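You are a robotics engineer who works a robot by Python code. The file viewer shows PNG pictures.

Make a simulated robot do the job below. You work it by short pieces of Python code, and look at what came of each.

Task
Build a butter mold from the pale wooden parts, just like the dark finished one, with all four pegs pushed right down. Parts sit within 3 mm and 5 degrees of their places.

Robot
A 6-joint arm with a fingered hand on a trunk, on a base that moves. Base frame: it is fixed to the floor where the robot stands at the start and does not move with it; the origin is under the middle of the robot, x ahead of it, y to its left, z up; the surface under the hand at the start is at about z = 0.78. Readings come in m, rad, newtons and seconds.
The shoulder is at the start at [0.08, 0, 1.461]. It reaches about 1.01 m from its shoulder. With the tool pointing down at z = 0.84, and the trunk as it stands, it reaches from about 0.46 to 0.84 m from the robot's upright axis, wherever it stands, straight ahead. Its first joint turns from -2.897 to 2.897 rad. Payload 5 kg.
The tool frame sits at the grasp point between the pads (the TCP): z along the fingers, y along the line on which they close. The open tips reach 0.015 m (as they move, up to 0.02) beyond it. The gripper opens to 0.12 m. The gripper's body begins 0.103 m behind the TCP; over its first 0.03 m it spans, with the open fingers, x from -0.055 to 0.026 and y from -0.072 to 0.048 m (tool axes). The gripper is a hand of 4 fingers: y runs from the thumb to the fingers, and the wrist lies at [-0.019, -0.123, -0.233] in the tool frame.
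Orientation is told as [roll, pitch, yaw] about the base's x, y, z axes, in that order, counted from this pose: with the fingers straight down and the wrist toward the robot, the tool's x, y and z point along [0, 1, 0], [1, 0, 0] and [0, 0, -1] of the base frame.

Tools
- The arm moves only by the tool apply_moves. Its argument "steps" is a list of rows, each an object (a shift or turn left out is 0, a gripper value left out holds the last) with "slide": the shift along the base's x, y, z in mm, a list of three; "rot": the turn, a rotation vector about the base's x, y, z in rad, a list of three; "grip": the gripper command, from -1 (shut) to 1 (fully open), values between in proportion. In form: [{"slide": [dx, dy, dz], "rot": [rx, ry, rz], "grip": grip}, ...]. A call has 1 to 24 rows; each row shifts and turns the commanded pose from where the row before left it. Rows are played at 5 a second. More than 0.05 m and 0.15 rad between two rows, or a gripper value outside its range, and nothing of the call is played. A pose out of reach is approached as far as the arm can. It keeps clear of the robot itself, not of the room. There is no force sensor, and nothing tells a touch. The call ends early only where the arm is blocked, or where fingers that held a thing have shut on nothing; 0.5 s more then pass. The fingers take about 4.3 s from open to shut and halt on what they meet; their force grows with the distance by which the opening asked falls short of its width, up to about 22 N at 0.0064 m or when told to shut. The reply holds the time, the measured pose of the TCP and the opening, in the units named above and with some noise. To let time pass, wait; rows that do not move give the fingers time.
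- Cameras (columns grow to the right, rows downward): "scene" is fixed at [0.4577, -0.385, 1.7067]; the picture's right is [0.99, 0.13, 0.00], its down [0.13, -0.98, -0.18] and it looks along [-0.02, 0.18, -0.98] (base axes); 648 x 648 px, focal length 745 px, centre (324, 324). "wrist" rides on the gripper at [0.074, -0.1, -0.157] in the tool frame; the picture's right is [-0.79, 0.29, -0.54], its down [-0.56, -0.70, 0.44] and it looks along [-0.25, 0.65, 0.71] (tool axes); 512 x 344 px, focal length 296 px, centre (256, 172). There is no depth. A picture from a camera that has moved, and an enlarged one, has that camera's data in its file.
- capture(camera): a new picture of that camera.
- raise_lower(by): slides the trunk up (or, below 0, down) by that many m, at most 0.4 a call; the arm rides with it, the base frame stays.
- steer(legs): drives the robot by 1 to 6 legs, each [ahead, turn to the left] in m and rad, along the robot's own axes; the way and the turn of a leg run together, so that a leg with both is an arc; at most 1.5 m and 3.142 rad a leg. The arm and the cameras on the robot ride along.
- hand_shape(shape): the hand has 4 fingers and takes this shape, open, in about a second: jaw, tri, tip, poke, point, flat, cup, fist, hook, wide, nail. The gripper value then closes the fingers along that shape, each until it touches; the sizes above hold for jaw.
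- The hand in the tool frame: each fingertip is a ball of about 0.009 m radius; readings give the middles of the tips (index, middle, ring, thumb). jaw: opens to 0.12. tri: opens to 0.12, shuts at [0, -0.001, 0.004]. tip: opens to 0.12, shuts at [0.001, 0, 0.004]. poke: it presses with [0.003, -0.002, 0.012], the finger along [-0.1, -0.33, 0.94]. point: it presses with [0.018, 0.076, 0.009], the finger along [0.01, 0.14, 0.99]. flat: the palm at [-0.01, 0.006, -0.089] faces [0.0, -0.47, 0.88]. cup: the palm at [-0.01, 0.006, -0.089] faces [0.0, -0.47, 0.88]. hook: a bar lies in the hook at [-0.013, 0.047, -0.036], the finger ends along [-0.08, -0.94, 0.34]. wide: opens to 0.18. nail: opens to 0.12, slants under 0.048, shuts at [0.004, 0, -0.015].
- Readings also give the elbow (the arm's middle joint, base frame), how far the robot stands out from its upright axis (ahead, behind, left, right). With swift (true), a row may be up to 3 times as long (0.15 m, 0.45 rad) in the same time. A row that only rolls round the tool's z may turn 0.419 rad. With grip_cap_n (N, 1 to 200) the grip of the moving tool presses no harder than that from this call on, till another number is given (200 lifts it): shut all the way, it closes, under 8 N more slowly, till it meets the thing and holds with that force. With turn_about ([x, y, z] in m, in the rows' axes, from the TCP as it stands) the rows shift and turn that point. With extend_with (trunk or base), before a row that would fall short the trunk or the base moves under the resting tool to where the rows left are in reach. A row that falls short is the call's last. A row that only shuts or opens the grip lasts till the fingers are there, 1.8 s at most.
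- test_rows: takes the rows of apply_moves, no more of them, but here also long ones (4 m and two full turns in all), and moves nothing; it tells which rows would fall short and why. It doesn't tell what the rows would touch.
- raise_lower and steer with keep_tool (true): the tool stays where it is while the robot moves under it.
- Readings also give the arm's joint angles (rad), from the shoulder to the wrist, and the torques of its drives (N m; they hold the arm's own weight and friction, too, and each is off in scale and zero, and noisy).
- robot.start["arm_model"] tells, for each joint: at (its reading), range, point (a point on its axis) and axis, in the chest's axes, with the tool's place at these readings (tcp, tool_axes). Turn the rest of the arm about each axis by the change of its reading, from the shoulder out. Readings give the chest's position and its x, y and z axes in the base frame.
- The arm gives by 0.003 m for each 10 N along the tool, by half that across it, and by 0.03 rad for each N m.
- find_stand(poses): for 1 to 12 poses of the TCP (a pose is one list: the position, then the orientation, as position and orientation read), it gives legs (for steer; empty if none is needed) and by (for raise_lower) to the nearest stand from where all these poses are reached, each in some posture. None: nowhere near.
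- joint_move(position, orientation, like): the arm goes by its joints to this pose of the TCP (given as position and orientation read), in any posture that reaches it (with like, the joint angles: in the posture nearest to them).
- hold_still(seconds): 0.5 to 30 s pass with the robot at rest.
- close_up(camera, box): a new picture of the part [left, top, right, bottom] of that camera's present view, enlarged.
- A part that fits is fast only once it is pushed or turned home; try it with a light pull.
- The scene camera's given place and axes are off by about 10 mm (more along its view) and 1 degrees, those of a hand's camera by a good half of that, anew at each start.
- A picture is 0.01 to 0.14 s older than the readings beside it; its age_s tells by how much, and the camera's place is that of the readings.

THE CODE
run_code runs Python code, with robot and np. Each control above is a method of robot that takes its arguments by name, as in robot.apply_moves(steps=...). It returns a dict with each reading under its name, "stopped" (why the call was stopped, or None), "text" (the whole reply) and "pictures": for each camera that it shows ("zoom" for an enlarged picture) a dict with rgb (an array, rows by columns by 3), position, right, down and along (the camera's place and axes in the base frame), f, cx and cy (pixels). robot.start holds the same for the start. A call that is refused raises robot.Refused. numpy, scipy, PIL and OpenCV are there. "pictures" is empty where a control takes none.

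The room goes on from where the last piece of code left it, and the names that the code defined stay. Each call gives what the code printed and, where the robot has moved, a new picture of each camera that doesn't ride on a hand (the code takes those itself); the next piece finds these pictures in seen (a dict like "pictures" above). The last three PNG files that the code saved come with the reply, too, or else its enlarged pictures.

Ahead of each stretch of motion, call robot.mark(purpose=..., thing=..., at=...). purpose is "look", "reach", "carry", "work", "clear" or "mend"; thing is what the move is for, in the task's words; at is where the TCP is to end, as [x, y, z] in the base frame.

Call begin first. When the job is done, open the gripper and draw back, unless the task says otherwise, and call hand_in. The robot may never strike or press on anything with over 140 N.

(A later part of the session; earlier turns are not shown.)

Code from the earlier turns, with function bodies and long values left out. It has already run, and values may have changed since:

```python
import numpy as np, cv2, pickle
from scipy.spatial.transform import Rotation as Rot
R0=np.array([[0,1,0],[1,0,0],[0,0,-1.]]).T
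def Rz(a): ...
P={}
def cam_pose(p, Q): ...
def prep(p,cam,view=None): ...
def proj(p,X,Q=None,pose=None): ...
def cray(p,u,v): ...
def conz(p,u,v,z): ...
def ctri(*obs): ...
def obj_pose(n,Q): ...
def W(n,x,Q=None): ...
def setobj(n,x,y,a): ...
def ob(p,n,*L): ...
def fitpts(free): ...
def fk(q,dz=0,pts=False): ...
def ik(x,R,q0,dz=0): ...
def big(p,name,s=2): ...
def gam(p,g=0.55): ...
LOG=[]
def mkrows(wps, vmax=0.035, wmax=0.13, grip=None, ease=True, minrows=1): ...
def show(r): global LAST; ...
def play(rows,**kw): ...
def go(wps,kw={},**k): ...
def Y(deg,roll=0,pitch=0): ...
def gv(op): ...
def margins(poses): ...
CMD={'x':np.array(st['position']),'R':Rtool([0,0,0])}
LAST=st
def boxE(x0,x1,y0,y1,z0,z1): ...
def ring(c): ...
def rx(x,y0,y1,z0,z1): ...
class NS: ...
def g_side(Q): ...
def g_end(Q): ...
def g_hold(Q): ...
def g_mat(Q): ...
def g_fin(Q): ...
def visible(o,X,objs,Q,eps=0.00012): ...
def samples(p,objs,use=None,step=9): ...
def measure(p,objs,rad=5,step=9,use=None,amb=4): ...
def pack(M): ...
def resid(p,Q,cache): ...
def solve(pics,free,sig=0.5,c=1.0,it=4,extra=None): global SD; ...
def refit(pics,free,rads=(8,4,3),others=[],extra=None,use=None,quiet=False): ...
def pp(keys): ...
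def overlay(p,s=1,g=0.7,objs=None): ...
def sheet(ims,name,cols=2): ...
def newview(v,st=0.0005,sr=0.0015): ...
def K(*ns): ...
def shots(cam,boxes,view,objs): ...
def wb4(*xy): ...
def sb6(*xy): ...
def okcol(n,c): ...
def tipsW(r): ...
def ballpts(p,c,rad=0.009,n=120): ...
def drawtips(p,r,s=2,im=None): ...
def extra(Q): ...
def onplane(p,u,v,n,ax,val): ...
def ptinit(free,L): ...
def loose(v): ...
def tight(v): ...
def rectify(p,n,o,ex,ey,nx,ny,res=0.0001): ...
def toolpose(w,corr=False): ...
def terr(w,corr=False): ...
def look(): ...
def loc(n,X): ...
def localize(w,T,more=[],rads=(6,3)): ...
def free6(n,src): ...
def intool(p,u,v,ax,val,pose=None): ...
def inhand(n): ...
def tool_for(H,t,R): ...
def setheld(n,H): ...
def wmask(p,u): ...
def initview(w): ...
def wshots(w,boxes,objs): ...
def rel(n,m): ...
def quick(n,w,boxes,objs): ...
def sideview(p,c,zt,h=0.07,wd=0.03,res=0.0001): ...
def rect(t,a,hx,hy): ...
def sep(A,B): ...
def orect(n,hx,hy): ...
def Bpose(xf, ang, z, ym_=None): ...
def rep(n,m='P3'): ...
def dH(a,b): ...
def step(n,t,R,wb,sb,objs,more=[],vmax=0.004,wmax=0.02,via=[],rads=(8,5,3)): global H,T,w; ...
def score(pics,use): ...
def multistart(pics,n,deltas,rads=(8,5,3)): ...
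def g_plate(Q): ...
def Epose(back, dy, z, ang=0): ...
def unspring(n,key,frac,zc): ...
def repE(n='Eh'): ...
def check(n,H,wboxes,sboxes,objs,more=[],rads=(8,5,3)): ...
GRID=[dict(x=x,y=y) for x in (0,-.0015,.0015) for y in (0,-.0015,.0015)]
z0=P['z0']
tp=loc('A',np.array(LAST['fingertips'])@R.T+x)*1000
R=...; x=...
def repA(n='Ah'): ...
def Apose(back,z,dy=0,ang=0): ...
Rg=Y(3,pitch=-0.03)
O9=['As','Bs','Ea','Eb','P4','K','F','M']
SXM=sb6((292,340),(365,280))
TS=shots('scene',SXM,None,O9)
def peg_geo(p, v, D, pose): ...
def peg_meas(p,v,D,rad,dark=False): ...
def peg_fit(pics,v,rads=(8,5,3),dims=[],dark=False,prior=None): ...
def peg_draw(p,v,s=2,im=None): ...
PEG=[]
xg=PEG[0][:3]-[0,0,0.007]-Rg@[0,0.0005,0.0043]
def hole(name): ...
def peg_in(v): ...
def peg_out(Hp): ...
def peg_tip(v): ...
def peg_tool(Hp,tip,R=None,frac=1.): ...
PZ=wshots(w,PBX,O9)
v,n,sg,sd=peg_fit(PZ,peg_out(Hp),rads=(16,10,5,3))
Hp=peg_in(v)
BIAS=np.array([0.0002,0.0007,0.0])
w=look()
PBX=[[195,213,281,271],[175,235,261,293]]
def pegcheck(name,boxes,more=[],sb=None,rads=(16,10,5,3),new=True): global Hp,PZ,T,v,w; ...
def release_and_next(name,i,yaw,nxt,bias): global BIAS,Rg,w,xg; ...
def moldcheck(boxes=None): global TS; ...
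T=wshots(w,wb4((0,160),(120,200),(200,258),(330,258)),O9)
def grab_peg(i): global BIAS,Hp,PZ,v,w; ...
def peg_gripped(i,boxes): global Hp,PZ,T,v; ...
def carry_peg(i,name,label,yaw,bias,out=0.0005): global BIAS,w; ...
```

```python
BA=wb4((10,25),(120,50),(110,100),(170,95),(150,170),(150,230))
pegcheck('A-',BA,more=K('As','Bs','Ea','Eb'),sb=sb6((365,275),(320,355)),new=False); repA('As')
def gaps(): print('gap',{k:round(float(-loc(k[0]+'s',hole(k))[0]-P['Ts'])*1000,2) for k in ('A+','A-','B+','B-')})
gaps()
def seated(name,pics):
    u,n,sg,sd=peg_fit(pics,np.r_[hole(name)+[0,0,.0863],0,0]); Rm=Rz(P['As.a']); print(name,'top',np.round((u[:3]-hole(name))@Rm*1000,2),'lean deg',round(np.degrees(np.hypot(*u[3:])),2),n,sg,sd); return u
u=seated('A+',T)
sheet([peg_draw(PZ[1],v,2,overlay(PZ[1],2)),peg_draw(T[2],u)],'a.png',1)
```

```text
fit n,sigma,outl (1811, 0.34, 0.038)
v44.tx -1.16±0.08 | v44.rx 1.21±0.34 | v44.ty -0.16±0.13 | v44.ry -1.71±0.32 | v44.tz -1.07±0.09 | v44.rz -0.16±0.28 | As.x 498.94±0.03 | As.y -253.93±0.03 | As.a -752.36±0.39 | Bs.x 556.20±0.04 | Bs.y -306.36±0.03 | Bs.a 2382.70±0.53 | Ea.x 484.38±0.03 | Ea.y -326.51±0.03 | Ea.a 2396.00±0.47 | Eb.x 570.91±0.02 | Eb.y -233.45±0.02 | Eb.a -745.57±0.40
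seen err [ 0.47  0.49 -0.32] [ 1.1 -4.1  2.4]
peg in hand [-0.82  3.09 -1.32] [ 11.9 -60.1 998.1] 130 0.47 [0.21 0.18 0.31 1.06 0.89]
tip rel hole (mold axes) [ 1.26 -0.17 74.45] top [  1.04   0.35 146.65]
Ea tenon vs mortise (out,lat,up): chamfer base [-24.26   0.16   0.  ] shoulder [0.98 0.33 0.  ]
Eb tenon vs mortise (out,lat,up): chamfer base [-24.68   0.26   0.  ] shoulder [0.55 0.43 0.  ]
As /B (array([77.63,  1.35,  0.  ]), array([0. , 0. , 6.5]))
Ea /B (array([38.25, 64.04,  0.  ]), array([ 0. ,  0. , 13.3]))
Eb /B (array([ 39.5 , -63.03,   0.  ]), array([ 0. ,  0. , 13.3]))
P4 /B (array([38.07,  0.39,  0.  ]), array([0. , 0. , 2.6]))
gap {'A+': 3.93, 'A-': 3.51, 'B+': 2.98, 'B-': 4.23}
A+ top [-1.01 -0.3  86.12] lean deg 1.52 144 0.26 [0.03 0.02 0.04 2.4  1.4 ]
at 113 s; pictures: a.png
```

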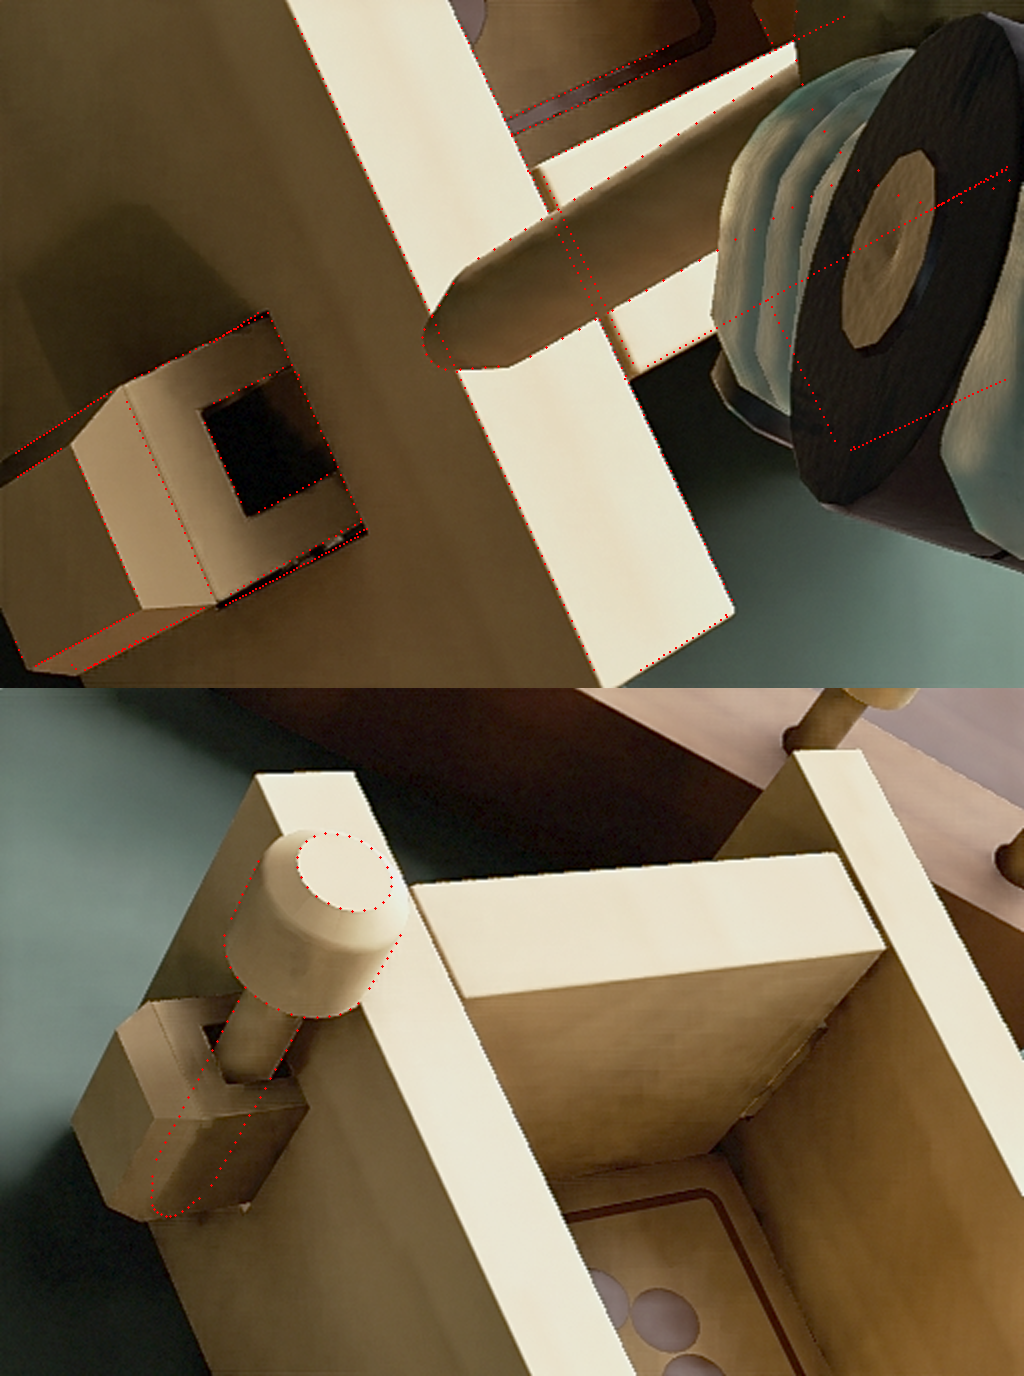

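```python
def htarget(name,out,z): return hole(name)-obj_pose(name[0]+'s',P)[1][:,0]*out+[0,0,z]
rows,_=mkrows([peg_tool(Hp,htarget('A-',.0008,.069)),peg_tool(Hp,htarget('A-',.0005,.048))],vmax=0.005); r=play(rows+[{}])
BA=wb4((20,5),(130,25),(120,75),(180,70),(155,150),(160,215))
pegcheck('A-',BA)
sheet([peg_draw(PZ[1],v)],'a.png',1)
```

```text
t 114.7 stopped None pos [0.4454, -0.2911, 0.9083] ori [-0.012, -0.059, -0.084] open 0.007 | err mm [-0.7  1.3  0. ] mrad [-0.   1.1  3.2] chest [-0.0008, 0.0002, 1.4607]
v45 cam-derived err [ 0.23 -0.9   1.8 ] [1.6 0.8 4.2]
fit n,sigma,outl (1046, 0.23, 0.031)
v45.tx -0.73±0.06 | v45.rx 0.52±0.31 | v45.ty 1.27±0.09 | v45.ry 0.27±0.27 | v45.tz -1.64±0.08 | v45.rz -1.41±0.21
seen err [-0.66  0.3   0.08] [2.1 1.1 2.8]
peg in hand [-0.63  1.34 -3.18] [ 19.4 -72.2 997.2] 129 0.61 [0.18 0.15 0.27 1.19 1.02]
tip rel hole (mold axes) [-3.12 -1.1  49.75] top [ -2.09  -0.99 121.95]
at 115 s; pictures: scene, a.png
```

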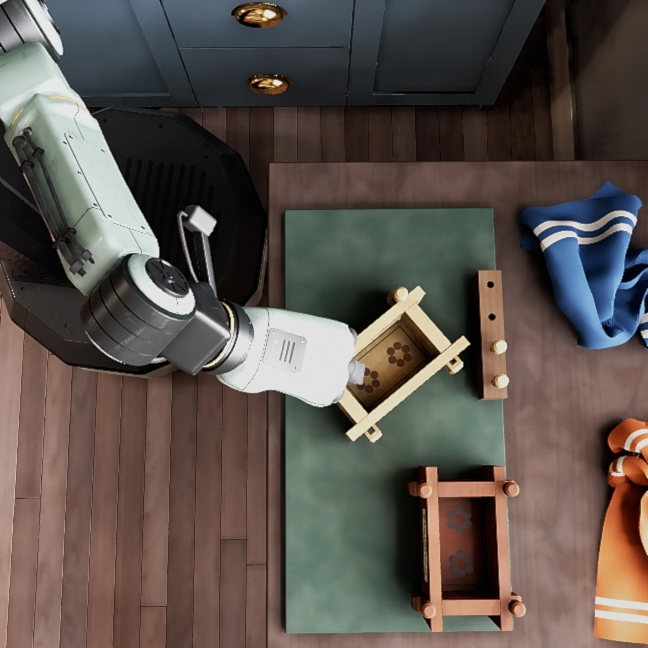

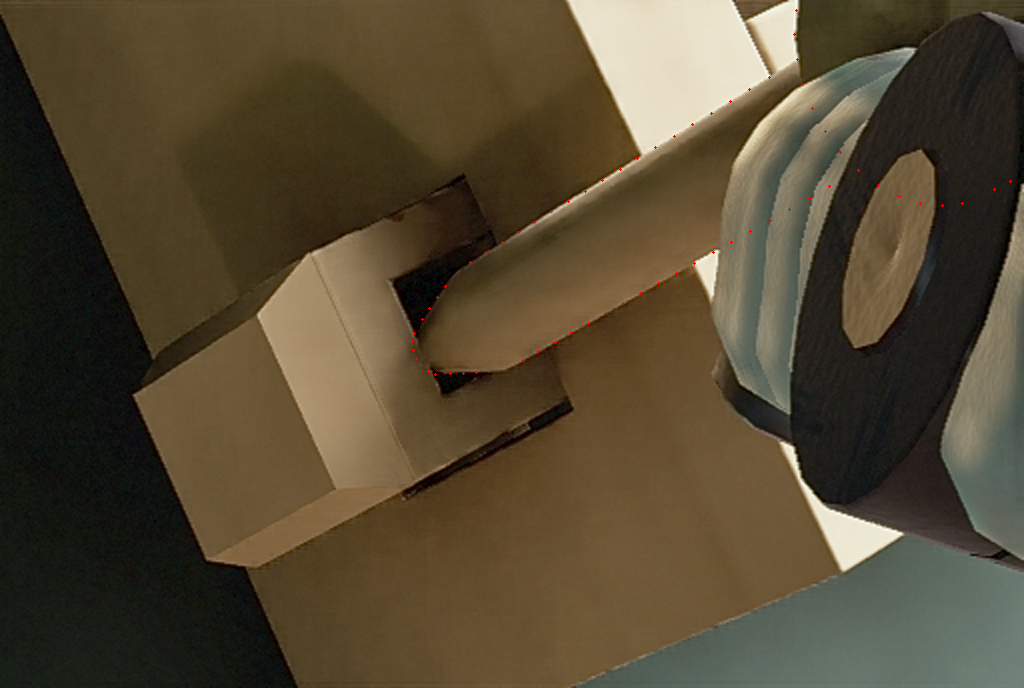

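```python
ZT=-0.0024
def zprior(x):
    xT,RT=toolpose(w,True); return np.array([(((x[:3]-xT)@RT)[2]-ZT)/0.00005]*1+[(((x[:3]-xT)@RT)[2]-ZT)/0.0003]*12)
def pfit(v0,rads):
    xT,RT=toolpose(w,True); o=cam_pose(w,P)[0]; d=v0[:3]-o; k=(ZT-((v0[:3]-xT)@RT)[2])/(d@RT)[2]; v1=v0.copy(); v1[:3]+=k*d
    return peg_fit(PZ,v1,rads=rads,prior=zprior)
def prep_(name):
    h=hole(name); Rm=Rz(P['As.a']); xT,RT=toolpose(w,True)
    print('tip rel hole (mold axes)',np.round((peg_tip(v)-h)@Rm*1000,2),'top',np.round((v[:3]-h)@Rm*1000,2),'| in tool top',np.round((v[:3]-xT)@RT*1000,2),'tip',np.round((peg_tip(v)-xT)@RT*1000,2))
v0=v.copy(); v0[3:]+=np.array([.73,-.68])*0.008
v,n,sg,sd=pfit(v0,(3,2)); print(n,sg); prep_('A-'); Hp=peg_in(v)
sheet([peg_draw(PZ[1],v)],'a.png',1)
```

```text
113 0.49
tip rel hole (mold axes) [-2.54 -1.08 48.81] top [ -1.31  -0.92 121.  ] | in tool top [-1.15  2.01 -2.4 ] tip [ 0.19 -3.29 69.59]
at 115 s; pictures: a.png
```

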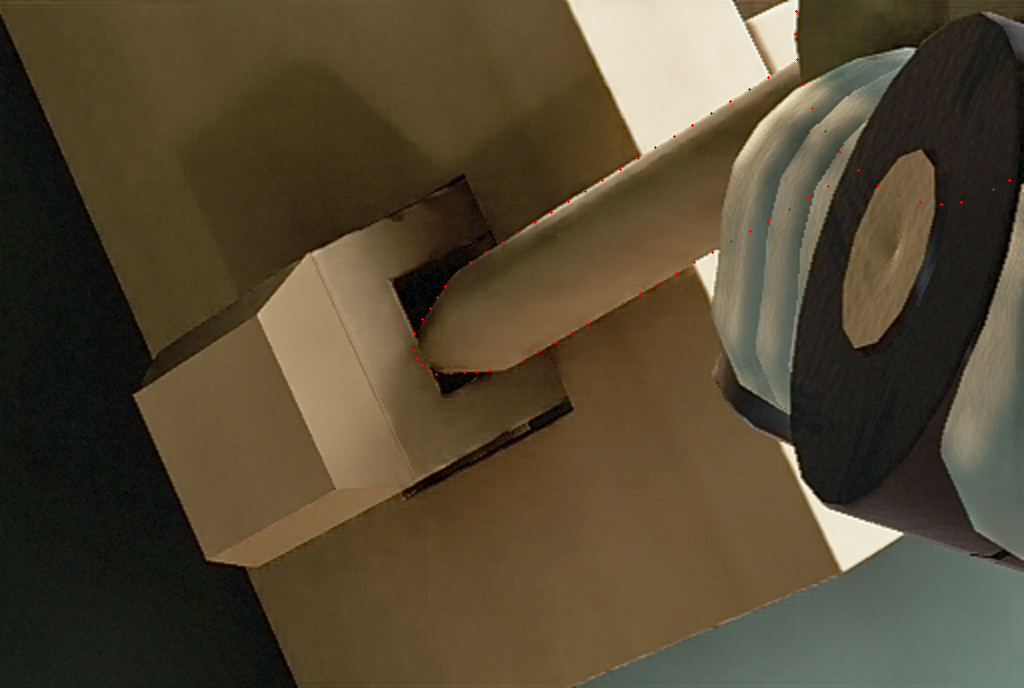

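```python
v[3:]+=Rz(P['As.a'])[:2,0]*0.0007/0.072; Hp=peg_in(v); prep_('A-')
end=peg_tool(Hp,htarget('A-',.0003,.0135))
robot.mark(purpose='work',thing='second peg',at=[float(a) for a in end[0]])
rows,_=mkrows([peg_tool(Hp,htarget('A-',.0004,.0485)),peg_tool(Hp,htarget('A-',.0003,.036))],vmax=0.002); r=play(rows+[{}])
def pegcheck(name,boxes,more=[],sb=None,rads=(12,8,4,2),new=True):
    global w,T,PZ,v,Hp
    if new: w=look(); initview(w)
    T=wshots(w,boxes,O9)+(shots('scene',sb,None,O9) if sb else []); localize(w,T,more)
    PZ=wshots(w,PBX,O9)
    v,n,sg,sd=pfit(peg_out(Hp),rads); Hp=peg_in(v); print(n,sg); prep_(name)
BA=wb4((20,0),(130,15),(120,65),(185,60),(160,140),(165,210))
pegcheck('A-',BA)
sheet([peg_draw(PZ[0],v)],'a.png',1)
```

```text
tip rel hole (mold axes) [-1.83 -1.08 48.8 ] top [ -1.31  -0.92 121.  ] | in tool top [-1.15  2.01 -2.4 ] tip [-0.24 -2.74 69.63]
t 116.6 stopped None pos [0.4481, -0.2905, 0.8962] ori [-0.017, -0.067, -0.083] open 0.0062 | err mm [0.6 1.9 0.7] mrad [-2.4  0.4  3.9] chest [-0.0007, 0.0, 1.4607]
v46 cam-derived err [0.82 0.05 0.93] [-2.2 -0.3  3. ]
fit n,sigma,outl (998, 0.42, 0.052)
v46.tx -0.89±0.05 | v46.rx -0.24±0.32 | v46.ty -0.36±0.09 | v46.ry -2.69±0.27 | v46.tz -1.34±0.08 | v46.rz 0.18±0.22
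seen err [ 0.34 -0.32 -0.11] [-2.4 -3.   3.1]
61 0.24
tip rel hole (mold axes) [-2.98  0.84 36.01] top [  1.65  -0.26 108.06] | in tool top [-2.03  2.34 -2.4 ] tip [ 2.9  -5.67 69.19]
at 117 s; pictures: scene, a.png
```

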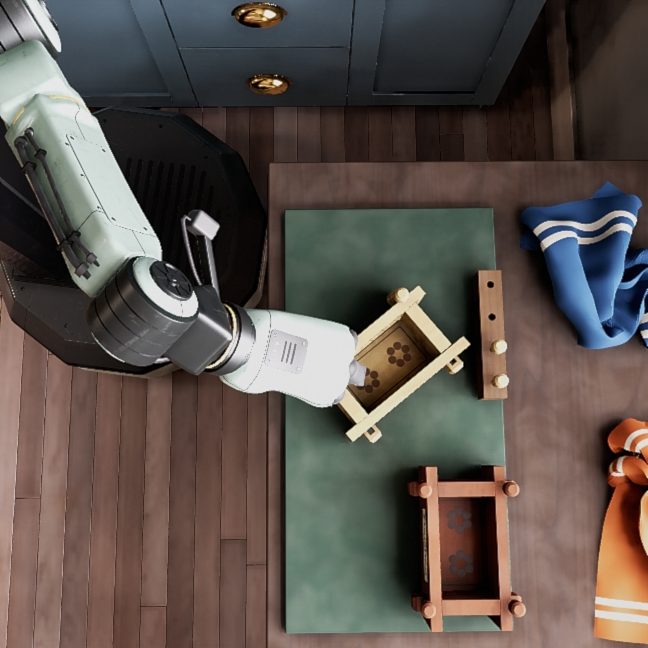

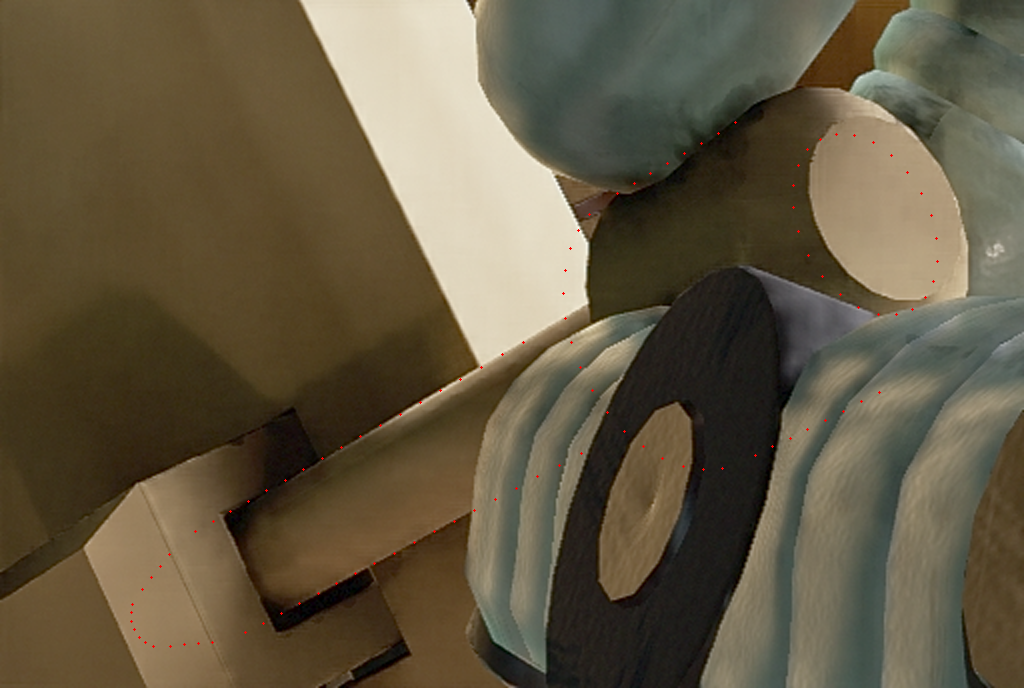

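```python
T+=shots('scene',sb6((365,275),(320,355)),None,O9)
localize(w,T+PZ,K('As','Bs','Ea','Eb'),rads=(4,3)); repA('As'); gaps(); print(LAST['fingertips'],LAST['joint torques'],LOG[-2][1]['joint torques'])
def peg_init(p,u,vv,zt):
    xT,RT=toolpose(w,True); o,d=cray(p,u,vv); k=(zt-((o-xT)@RT)[2])/(d@RT)[2]; return np.r_[o+k*d,0,0]
v,n,sg,sd=peg_fit(PZ,peg_init(PZ[0],443,103.5,-0.004),rads=(10,6,3)); print(n,sg,sd); prep_('A-')
sheet([peg_draw(PZ[0],v),peg_draw(PZ[1],v,2,overlay(PZ[1],2))],'a.png',1)
```

```text
fit n,sigma,outl (1931, 0.37, 0.059)
v46.tx -0.62±0.06 | v46.rx -0.76±0.32 | v46.ty -0.06±0.11 | v46.ry -1.92±0.26 | v46.tz -1.17±0.07 | v46.rz -0.73±0.26 | As.x 499.02±0.03 | As.y -254.01±0.03 | As.a -751.20±0.33 | Bs.x 556.27±0.03 | Bs.y -306.88±0.03 | Bs.a 2381.26±0.59 | Ea.x 484.24±0.03 | Ea.y -326.60±0.03 | Ea.a 2388.97±0.41 | Eb.x 570.90±0.02 | Eb.y -233.42±0.02 | Eb.a -747.48±0.38
seen err [ 0.42 -0.2   0.02] [-2.9 -2.2  2.2]
Ea tenon vs mortise (out,lat,up): chamfer base [-24.5    0.43   0.  ] shoulder [0.74 0.4  0.  ]
Eb tenon vs mortise (out,lat,up): chamfer base [-24.76   0.41   0.  ] shoulder [0.48 0.5  0.  ]
As /B (array([77.92,  1.15,  0.  ]), array([0. , 0. , 9.1]))
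Ea /B (array([38.61, 63.93,  0.  ]), array([0. , 0. , 7.7]))
Eb /B (array([ 40.03, -63.31,   0.  ]), array([ 0. ,  0. , 12.9]))
P4 /B (array([38.48,  0.12,  0.  ]), array([0. , 0. , 4.1]))
gap {'A+': 4.01, 'A-': 3.75, 'B+': 2.45, 'B-': 3.88}
[[0.0104, 0.0097, 0.0048], [-0.0117, 0.0118, 0.0041], [-0.0333, -0.0055, -0.0762], [0.0014, -0.0145, 0.0034]] [-0.53, 12.38, 0.55, 10.53, 1.07, 0.9, -0.06] [-0.27, 12.15, 0.6, 10.35, 0.88, 0.7, -0.02]
92 0.56 [0.19 0.16 0.27 2.76 2.5 ]
tip rel hole (mold axes) [ 0.06  0.69 39.09] top [  0.53  -0.14 111.29] | in tool top [-1.26  1.77 -5.56] tip [ 0.93 -3.11 66.44]
at 117 s; pictures: a.png
```

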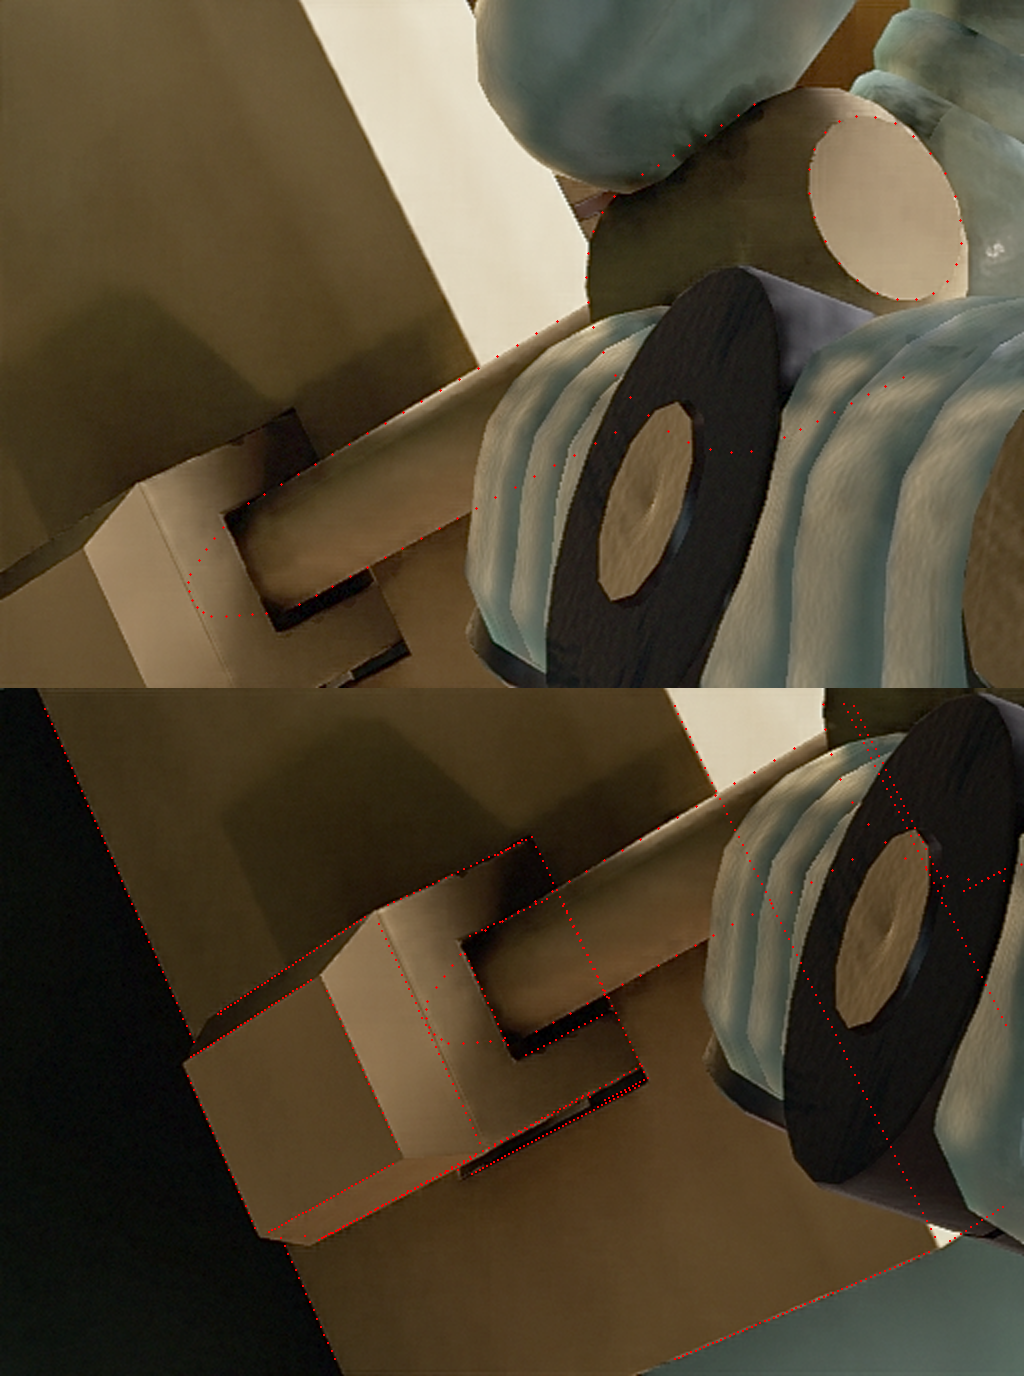

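```python
ZT=-0.0054; Hp=peg_in(v)
dl=Rz(P['As.a'])@np.array([-0.0005,-0.0002,0]); x0=CMD['x'].copy()
rows,_=mkrows([(x0+dl+[0,0,-0.002],CMD['R']),(x0+dl+[0,0,-0.021],CMD['R'])],vmax=0.004); r=play(rows+[{}])
BA=wb4((30,0),(140,0),(125,45),(190,40),(165,125),(170,200))
pegcheck('A-',BA,more=K('As','Bs','Ea','Eb'),sb=sb6((365,275),(320,355))); gaps()
sheet([peg_draw(PZ[0],v)],'a.png',1)
```

```text
t 118.7 stopped None pos [0.4469, -0.2907, 0.8749] ori [-0.017, -0.067, -0.083] open 0.0065 | err mm [-0.1  1.6  0.4] mrad [-2.4  0.4  3.9] chest [-0.0007, 0.0, 1.4607]
v47 cam-derived err [ 1.05 -2.15  0.7 ] [-4.9 -2.6  2.8]
fit n,sigma,outl (1635, 0.36, 0.047)
v47.tx -1.03±0.07 | v47.rx 2.15±0.31 | v47.ty 2.33±0.10 | v47.ry 0.56±0.29 | v47.tz -1.19±0.10 | v47.rz -0.51±0.27 | As.x 499.02±0.03 | As.y -253.96±0.04 | As.a -751.67±0.48 | Bs.x 556.27±0.03 | Bs.y -306.87±0.03 | Bs.a 2380.64±0.49 | Ea.x 483.86±0.03 | Ea.y -326.13±0.03 | Ea.a 2392.77±0.57 | Eb.x 570.89±0.02 | Eb.y -233.42±0.02 | Eb.a -747.28±0.38
seen err [-0.11  0.44 -0.73] [-2.7 -2.   2.3]
37 0.22
tip rel hole (mold axes) [ 1.41 -0.05 17.18] top [-0.23 -0.33 89.36] | in tool top [-1.39  1.61 -5.4 ] tip [-0.95 -1.94 66.71]
gap {'A+': 4.01, 'A-': 4.28, 'B+': 2.41, 'B-': 3.32}
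at 119 s; pictures: scene, a.png
```

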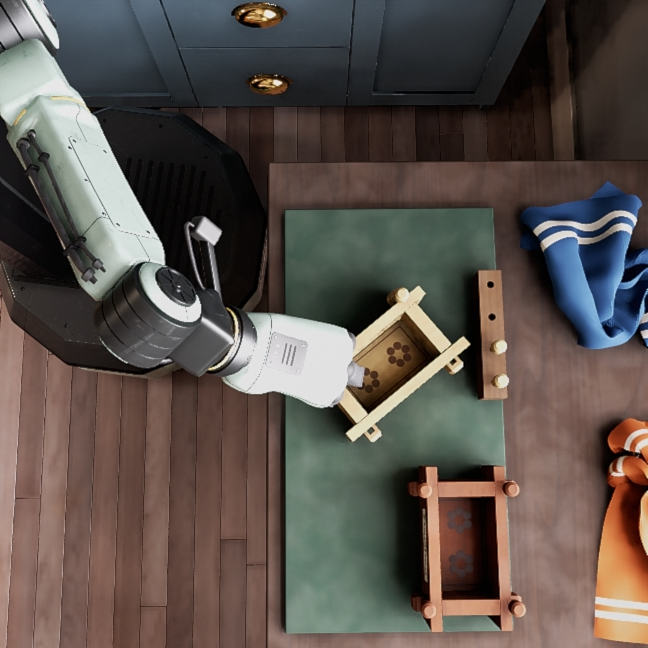

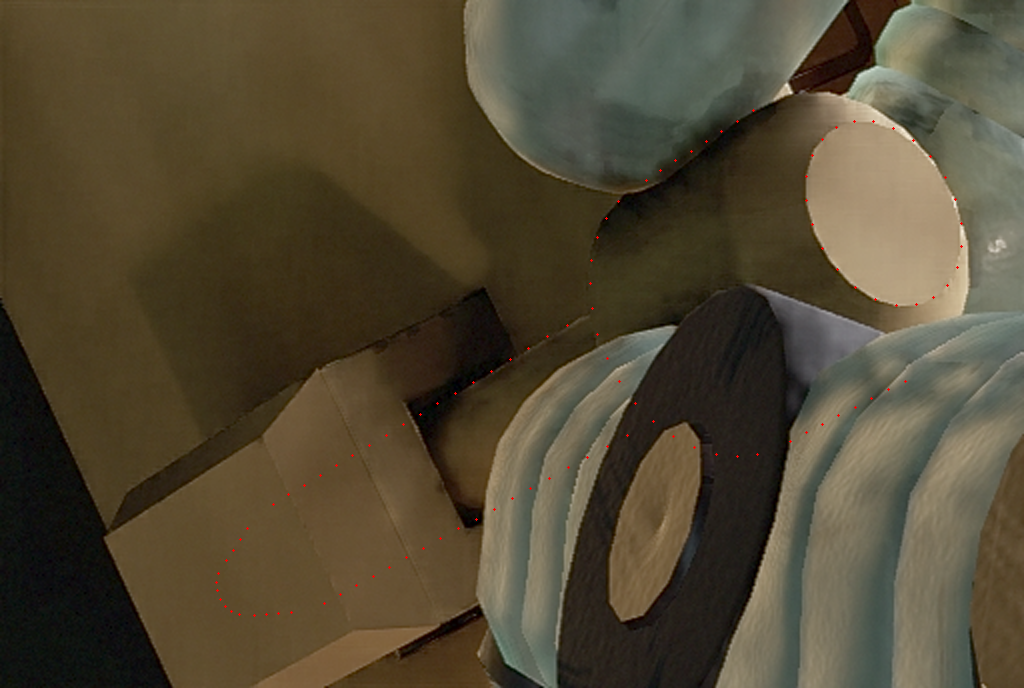

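```python
x0=CMD['x'].copy(); Rc=CMD['R'].copy()
robot.mark(purpose='clear',thing='second peg',at=[float(a) for a in x0+[0,0,0.028]])
r=play([{'grip':gv(0.028)}])
w=look(); initview(w)
T=wshots(w,BA,O9)+shots('scene',sb6((365,275),(320,355)),None,O9); localize(w,T,K('As','Bs','Ea','Eb'),rads=(10,6,3)); repA('As'); gaps()
PZ=wshots(w,PBX,O9)
for zt in (.0863,.0893):
    v,n,sg,sd=peg_fit(PZ,np.r_[hole('A-')+[0,0,zt],0,0],rads=(12,8,4,3)); print(n,sg,sd); prep_('A-')
sheet([peg_draw(PZ[0],np.r_[hole('A-')+[0,0,.0863],0,0])],'a.png',1)
```

```text
t 120.2 stopped None pos [0.447, -0.2908, 0.875] ori [-0.02, -0.068, -0.084] open 0.0277 | err mm [0.  1.5 0.5] mrad [-5.5 -0.4  2.7] chest [-0.0007, 0.0001, 1.4607]
v48 cam-derived err [ 1.14 -2.28  0.81] [-5.  -2.5  2.8]
fit n,sigma,outl (1632, 0.35, 0.044)
v48.tx -1.13±0.07 | v48.rx 1.75±0.31 | v48.ty 2.45±0.10 | v48.ry 0.63±0.29 | v48.tz -0.53±0.10 | v48.rz -0.45±0.27 | As.x 499.01±0.03 | As.y -253.95±0.04 | As.a -751.53±0.47 | Bs.x 556.29±0.03 | Bs.y -306.88±0.03 | Bs.a 2380.77±0.51 | Ea.x 483.85±0.03 | Ea.y -326.14±0.03 | Ea.a 2392.99±0.58 | Eb.x 570.89±0.02 | Eb.y -233.43±0.02 | Eb.a -747.37±0.38
seen err [-0.12  0.38  0.07] [-3.3 -1.9  2.4]
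Ea tenon vs mortise (out,lat,up): chamfer base [-25.03   0.23   0.  ] shoulder [0.21 0.3  0.  ]
Eb tenon vs mortise (out,lat,up): chamfer base [-24.73   0.35   0.  ] shoulder [0.5  0.45 0.  ]
As /B (array([77.97,  1.16,  0.  ]), array([0. , 0. , 9.3]))
Ea /B (array([39.18, 63.9 ,  0.  ]), array([ 0. ,  0. , 12.2]))
Eb /B (array([ 40.07, -63.27,   0.  ]), array([ 0. ,  0. , 13.5]))
P4 /B (array([38.49,  0.15,  0.  ]), array([0. , 0. , 4.6]))
gap {'A+': 3.98, 'A-': 4.28, 'B+': 2.41, 'B-': 3.3}
69 0.2 [0.16 0.14 0.25 2.39 2.12]
tip rel hole (mold axes) [ 1.15 -0.16 13.81] top [-1.55 -0.32 85.96] | in tool top [-0.46  0.27 -1.3 ] tip [-0.72 -2.51 70.85]
39 0.32 [ 0.39  0.33  0.4  22.31 19.32]
tip rel hole (mold axes) [-14.48  -0.58  18.02] top [ 1.46 -0.24 88.44] | in tool top [-2.29  2.86 -3.57] tip [  8.53 -14.72  65.61]
at 120 s; pictures: scene, a.png
```

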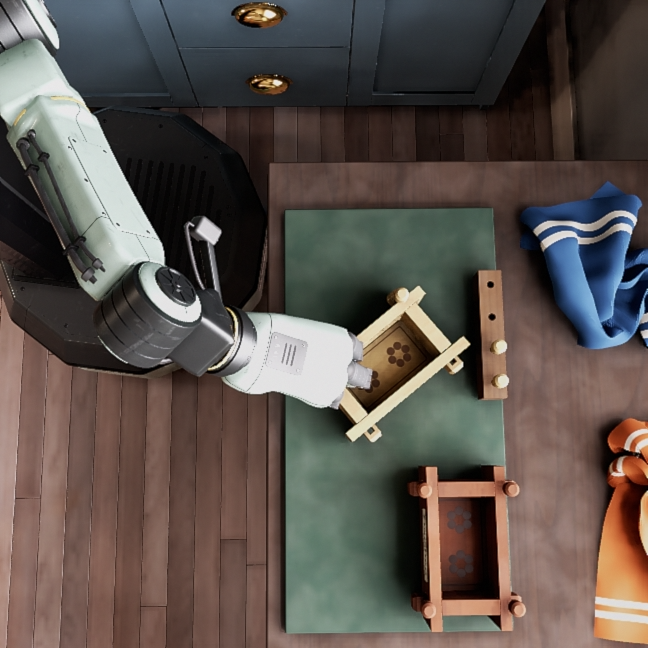

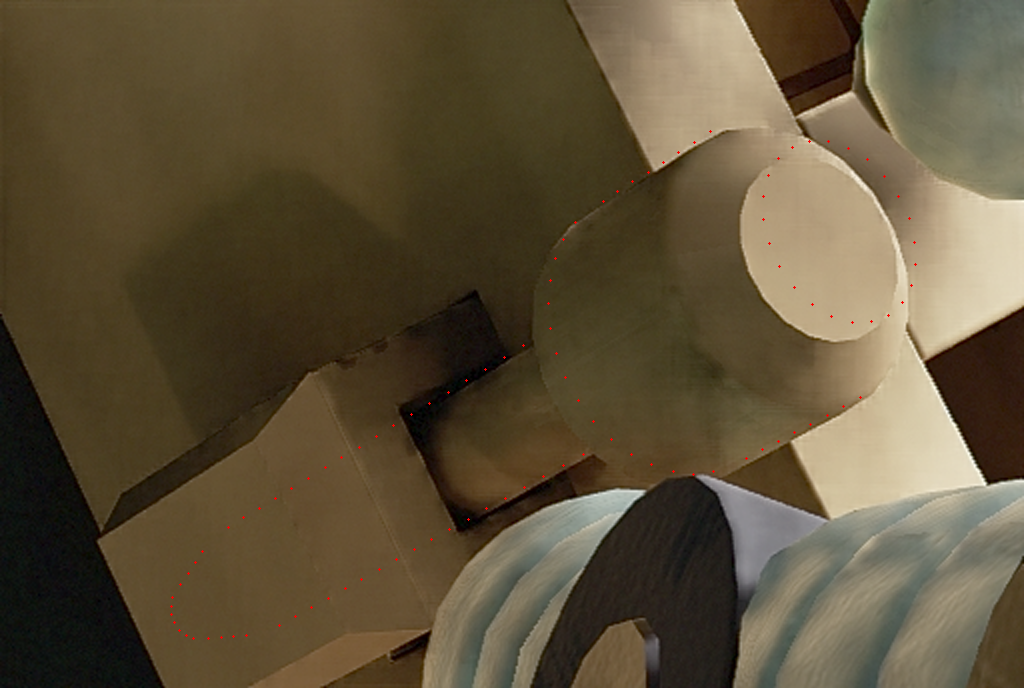

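```python
BIAS=np.array([-0.0002,0.0003,0.])
c=(W('As',[0,0,.056])+W('Bs',[0,0,.056]))/2; Rg=Y(np.degrees(P['As.a'])-0.2,pitch=-0.012); xg=c-Rg@[0,-0.001,0.0043]
robot.mark(purpose='reach',thing='pale long sides',at=[float(a) for a in xg])
rows,poses=mkrows([(x0+[0,0,0.028],Rc),((x0+xg)/2*[1,1,0]+[0,0,z0+.118],Y(-26,pitch=-0.03)),(xg-BIAS+[0,0,0.047],Rg)],vmax=0.011,wmax=0.06,grip=lambda s:gv(0.028+0.078*min(1,max(0,s-0.1)/0.8))); print(len(rows),min(margins(poses)))
r=play(rows); print(r['fingertips'])
if r['opening']>0.099:
    r=go([(xg-BIAS,Rg)],vmax=0.012); print(r['fingertips'])
    w=look(); initview(w); sheet([drawtips(w,LAST,2,overlay(w,2,objs=O9))],'a.png')
```

```text
15 0.62
t 123.7 stopped None pos [0.5284, -0.2798, 0.8978] ori [0.002, -0.011, -0.749] open 0.1037 | err mm [-0.1  1.6  0.6] mrad [ 2.1 -0.6  6. ] chest [-0.0008, 0.0, 1.4607]
[[0.0105, 0.0605, 0.0054], [-0.0111, 0.0595, 0.005], [-0.033, -0.0078, -0.0662], [-0.0001, -0.061, 0.0038]]
t 125.1 stopped None pos [0.5298, -0.28, 0.8497] ori [0.0, -0.008, -0.748] open 0.1073 | err mm [ 1.3  1.4 -0.5] mrad [2.7 2.9 7. ] chest [-0.0006, 0.0001, 1.4607]
[[0.0114, 0.0631, 0.0052], [-0.0113, 0.0616, 0.005], [-0.033, -0.0078, -0.0662], [-0.0001, -0.0626, 0.0039]]
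v49 cam-derived err [ 0.43 -0.34  0.43] [4.4 0.6 6.4]
at 125 s; pictures: scene, a.png
```

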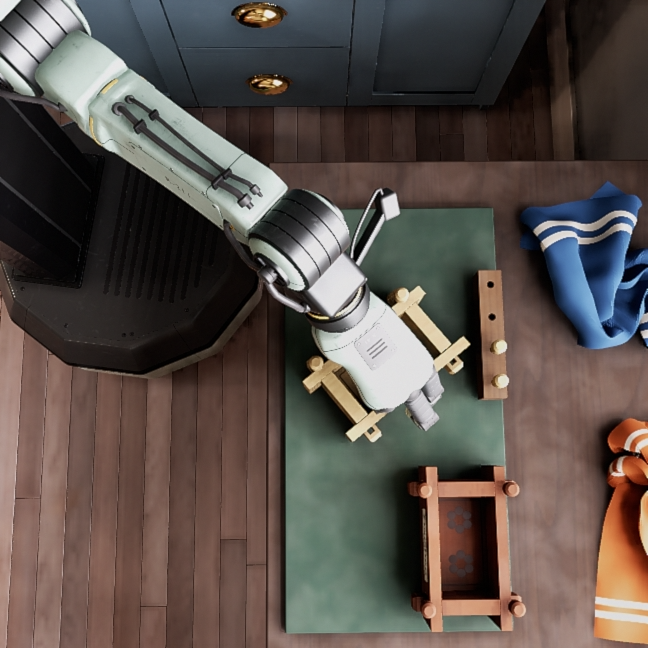

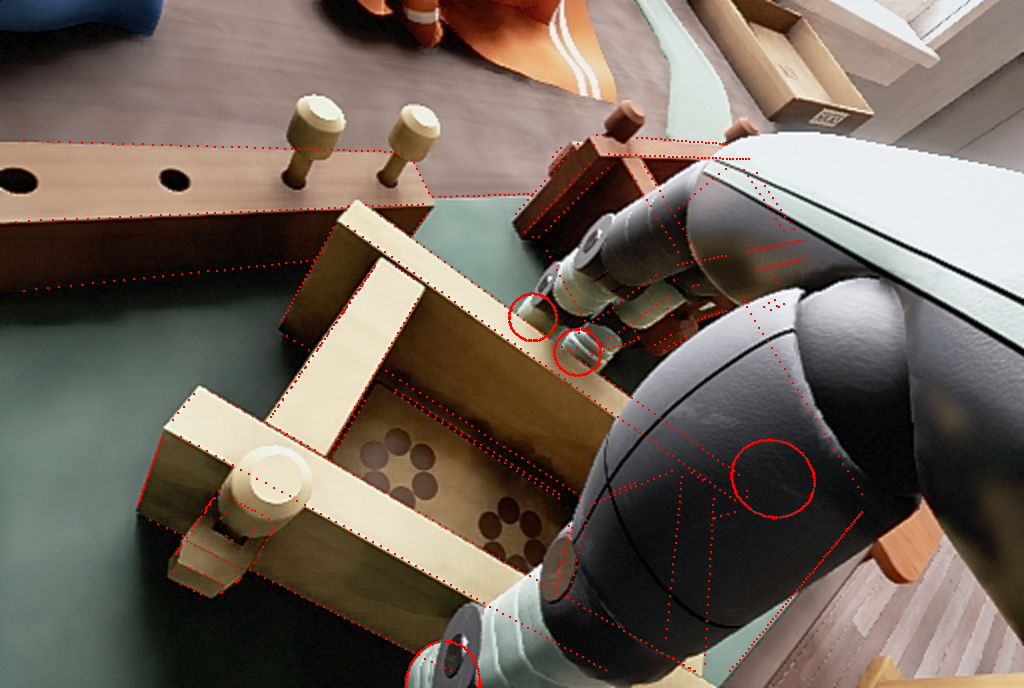

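```python
robot.mark(purpose='work',thing='pale long sides',at=[float(a) for a in xg])
r=play([{'grip':-1},{},{}],grip_cap_n=8); print(r['fingertips'])
def moldcheck(boxes=None):
    global TS
    TS=shots('scene',boxes or SXM,None,O9)
    for n in ('As','Bs','Ea','Eb','P4'): 
        try: multistart(TS,n,GRID,rads=(8,5,3))
        except Exception as e: print(n,'not seen')
    refit(TS,K('As','Bs','Ea','Eb','P4'),rads=(4,3),use=['As','Bs','Ea','Eb','P4']); repA('As'); gaps()
    sheet([overlay(p) for p in TS],'b.png')
moldcheck()
```

```text
t 130.6 stopped None pos [0.5301, -0.2798, 0.8496] ori [0.0, -0.01, -0.748] open 0.0846 | err mm [ 1.6  1.6 -0.6] mrad [1.4 1.5 7. ] chest [-0.0005, -0.0001, 1.4607]
[[0.0109, 0.049, 0.0045], [-0.0112, 0.0485, 0.0049], [-0.0334, -0.0051, -0.0781], [0.0003, -0.0537, 0.004]]
fit n,sigma,outl (508, 0.37, 0.085)
Ea tenon vs mortise (out,lat,up): chamfer base [-25.1    0.35   0.  ] shoulder [0.14 0.38 0.  ]
Eb tenon vs mortise (out,lat,up): chamfer base [-25.18   0.42   0.  ] shoulder [0.06 0.48 0.  ]
As /B (array([76.29,  0.54,  0.  ]), array([ 0. ,  0. , -0.1]))
Ea /B (array([38.15, 63.63,  0.  ]), array([0. , 0. , 0.8]))
Eb /B (array([ 38.22, -63.49,   0.  ]), array([0. , 0. , 2.2]))
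P4 /B (array([38.13, -0.17,  0.  ]), array([0. , 0. , 0.5]))
gap {'A+': 4.43, 'A-': 4.35, 'B+': 4.26, 'B-': 4.33}
at 132 s; pictures: scene, b.png
```

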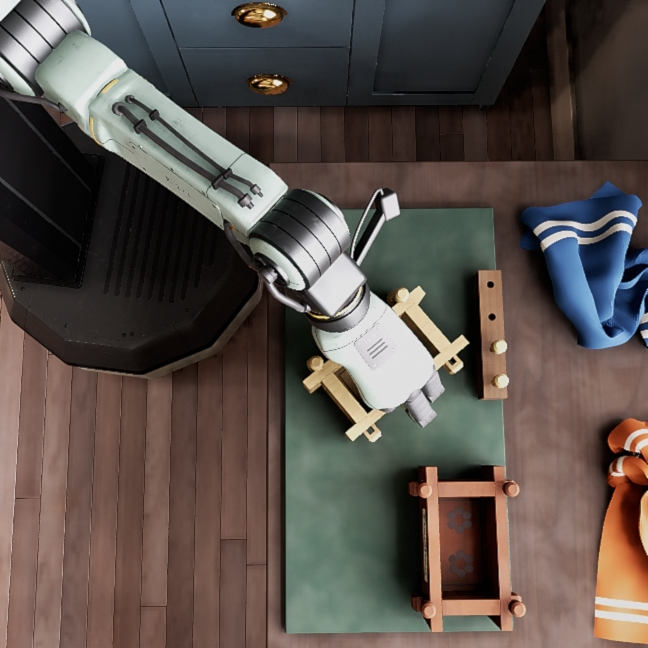

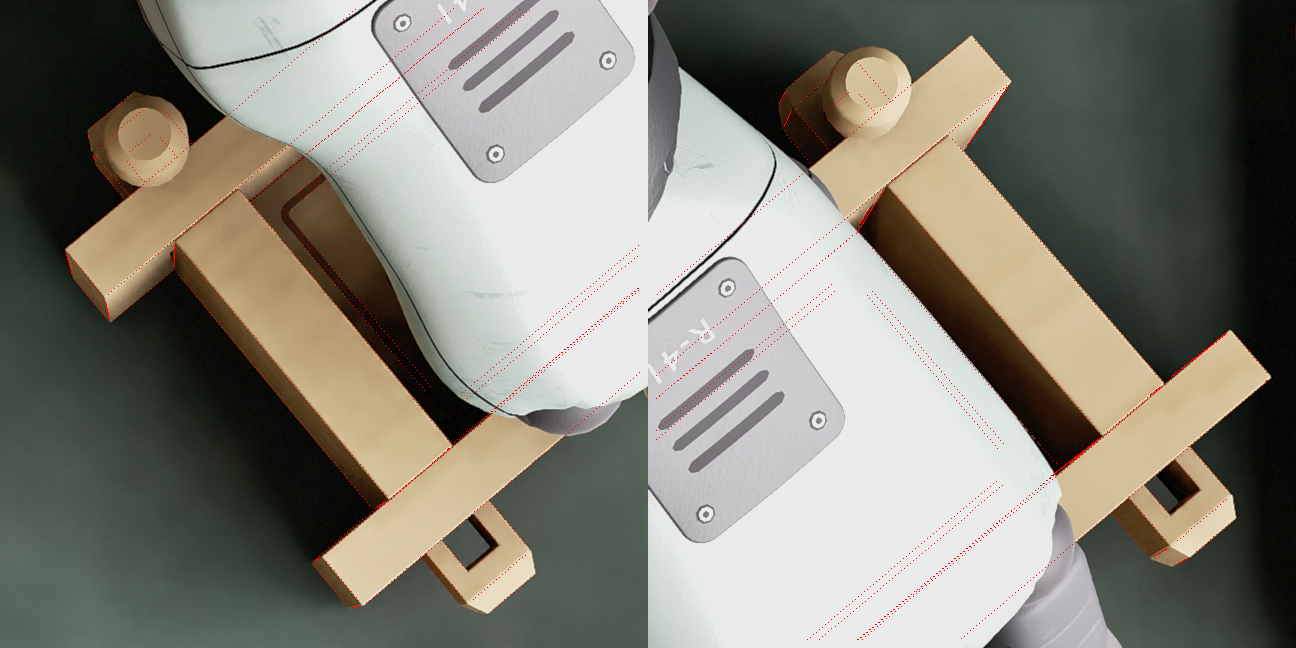

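```python
x0=CMD['x'].copy(); Rc=CMD['R'].copy()
robot.mark(purpose='clear',thing='pale long sides',at=[float(a) for a in x0+[0,0,0.045]])
r=play([{'grip':gv(0.101)}])
BIAS=np.array([.001,-.0003,.0005]); Rg=Y(3,roll=-0.015,pitch=-0.06); xg=PEG[3][:3]-[0,0,0.0062]-Rg@[0.0003,0.0015,0.0043]
robot.mark(purpose='reach',thing='third peg',at=[float(a) for a in xg])
m=(x0+xg)/2; m[2]=z0+0.115
rows,poses=mkrows([(x0+[0,0,0.045],Rc),(m,Y(-22,pitch=-0.035)),(xg-BIAS+[0,0,0.028],Rg)],vmax=0.014,wmax=0.08,grip=lambda s:gv(0.101-0.073*min(1,max(0,s-0.25)/0.7))); print(len(rows),min(margins(poses)))
r=play(rows+[{},{}])
w=look(); initview(w); sheet([drawtips(w,LAST,2,overlay(w,2,objs=O9))],'a.png')
```

```text
t 133.9 stopped None pos [0.5301, -0.2796, 0.8501] ori [0.0, -0.01, -0.748] open 0.1012 | err mm [ 1.6  1.8 -0.1] mrad [1.4 1.5 7. ] chest [-0.0006, 0.0001, 1.4607]
15 0.75
t 137.8 stopped None pos [0.6598, -0.2843, 0.8877] ori [-0.015, -0.058, 0.054] open 0.0276 | err mm [ 0.7 -0.1 -0.1] mrad [-0.1  2.   1.6] chest [-0.0005, 0.0, 1.4607]
v50 cam-derived err [ 1.24 -0.82 -0.64] [0.3 2.4 1. ]
at 138 s; pictures: scene, a.png
```

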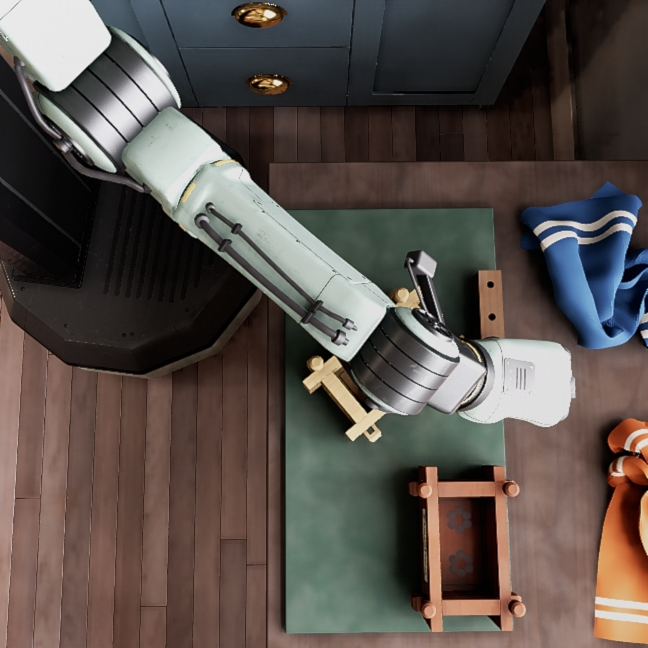

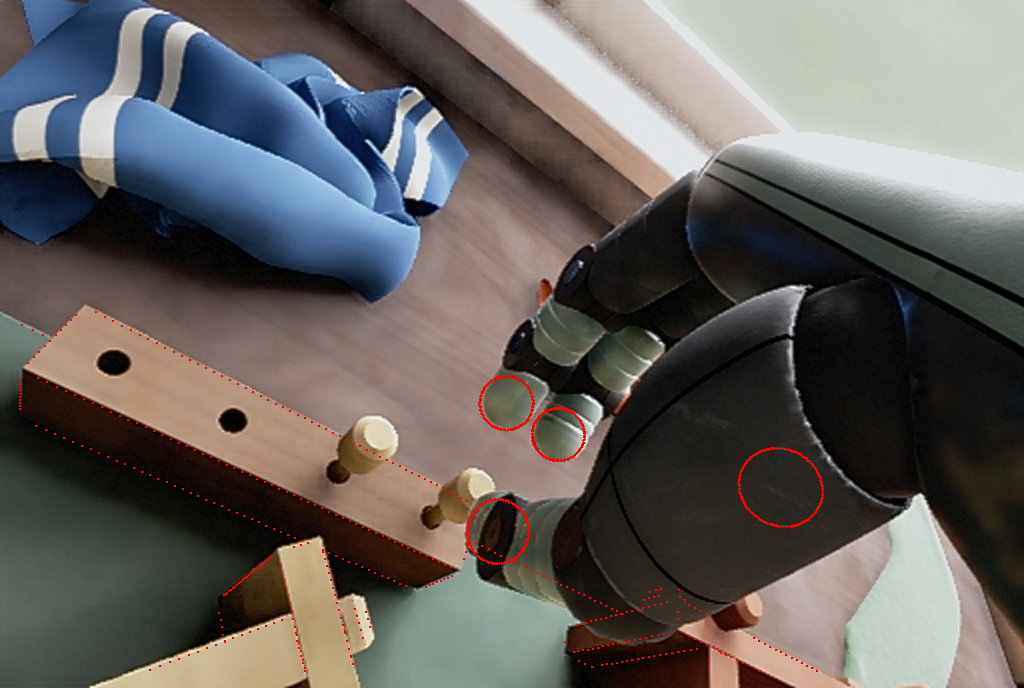

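```python
print(LAST['fingertips'])
T=wshots(w,wb4((0,145),(110,215),(80,258),(280,258),(400,258)),O9)+shots('scene',sb6((292,345)),None,O9); localize(w,T,K('As','Bs','Ea','Eb')); gaps()
x,R=toolpose(w,True); tp=(np.array(LAST['fingertips'])@R.T+x-PEG[3][:3])*1000; print(tp)
assert min(np.hypot(*t[:2]) for t in tp[[0,1,3]])>18.5
grab_peg(3); peg_gripped(3,wb4((0,115),(110,190),(80,258),(280,258),(400,258)))
```

```text
[[0.011, 0.0221, 0.0049], [-0.0108, 0.0225, 0.004], [-0.0333, -0.0085, -0.067], [-0.0002, -0.0201, 0.0034]]
Traceback (most recent call last):
  File "code91", line 3, in <module>
    T=wshots(w,wb4((0,145),(110,215),(80,258),(280,258),(400,258)),O9)+shots('scene',sb6((292,345)),None,O9); localize(w,T,K('As','Bs','Ea','Eb')); gaps()
      ~~~~~~^^^^^^^^^^^^^^^^^^^^^^^^^^^^^^^^^^^^^^^^^^^^^^^^^^^^^^^^^^
  File "code31", line 9, in wshots
    T=shots('wrist',boxes,w['view'],objs)
  File "code6", line 19, in tiles
    return [robot.close_up(camera=cam,box=[int(x) for x in b])['pictures']['zoom'] for b in boxes]
            ~~~~~~~~~~~~~~^^^^^^^^^^^^^^^^^^^^^^^^^^^^^^^^^^^^
Refused: 528 is not a number from 0 to 512
at 138 s; pictures: 658_zoom.png, 659_zoom.png, 660_zoom.png
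```

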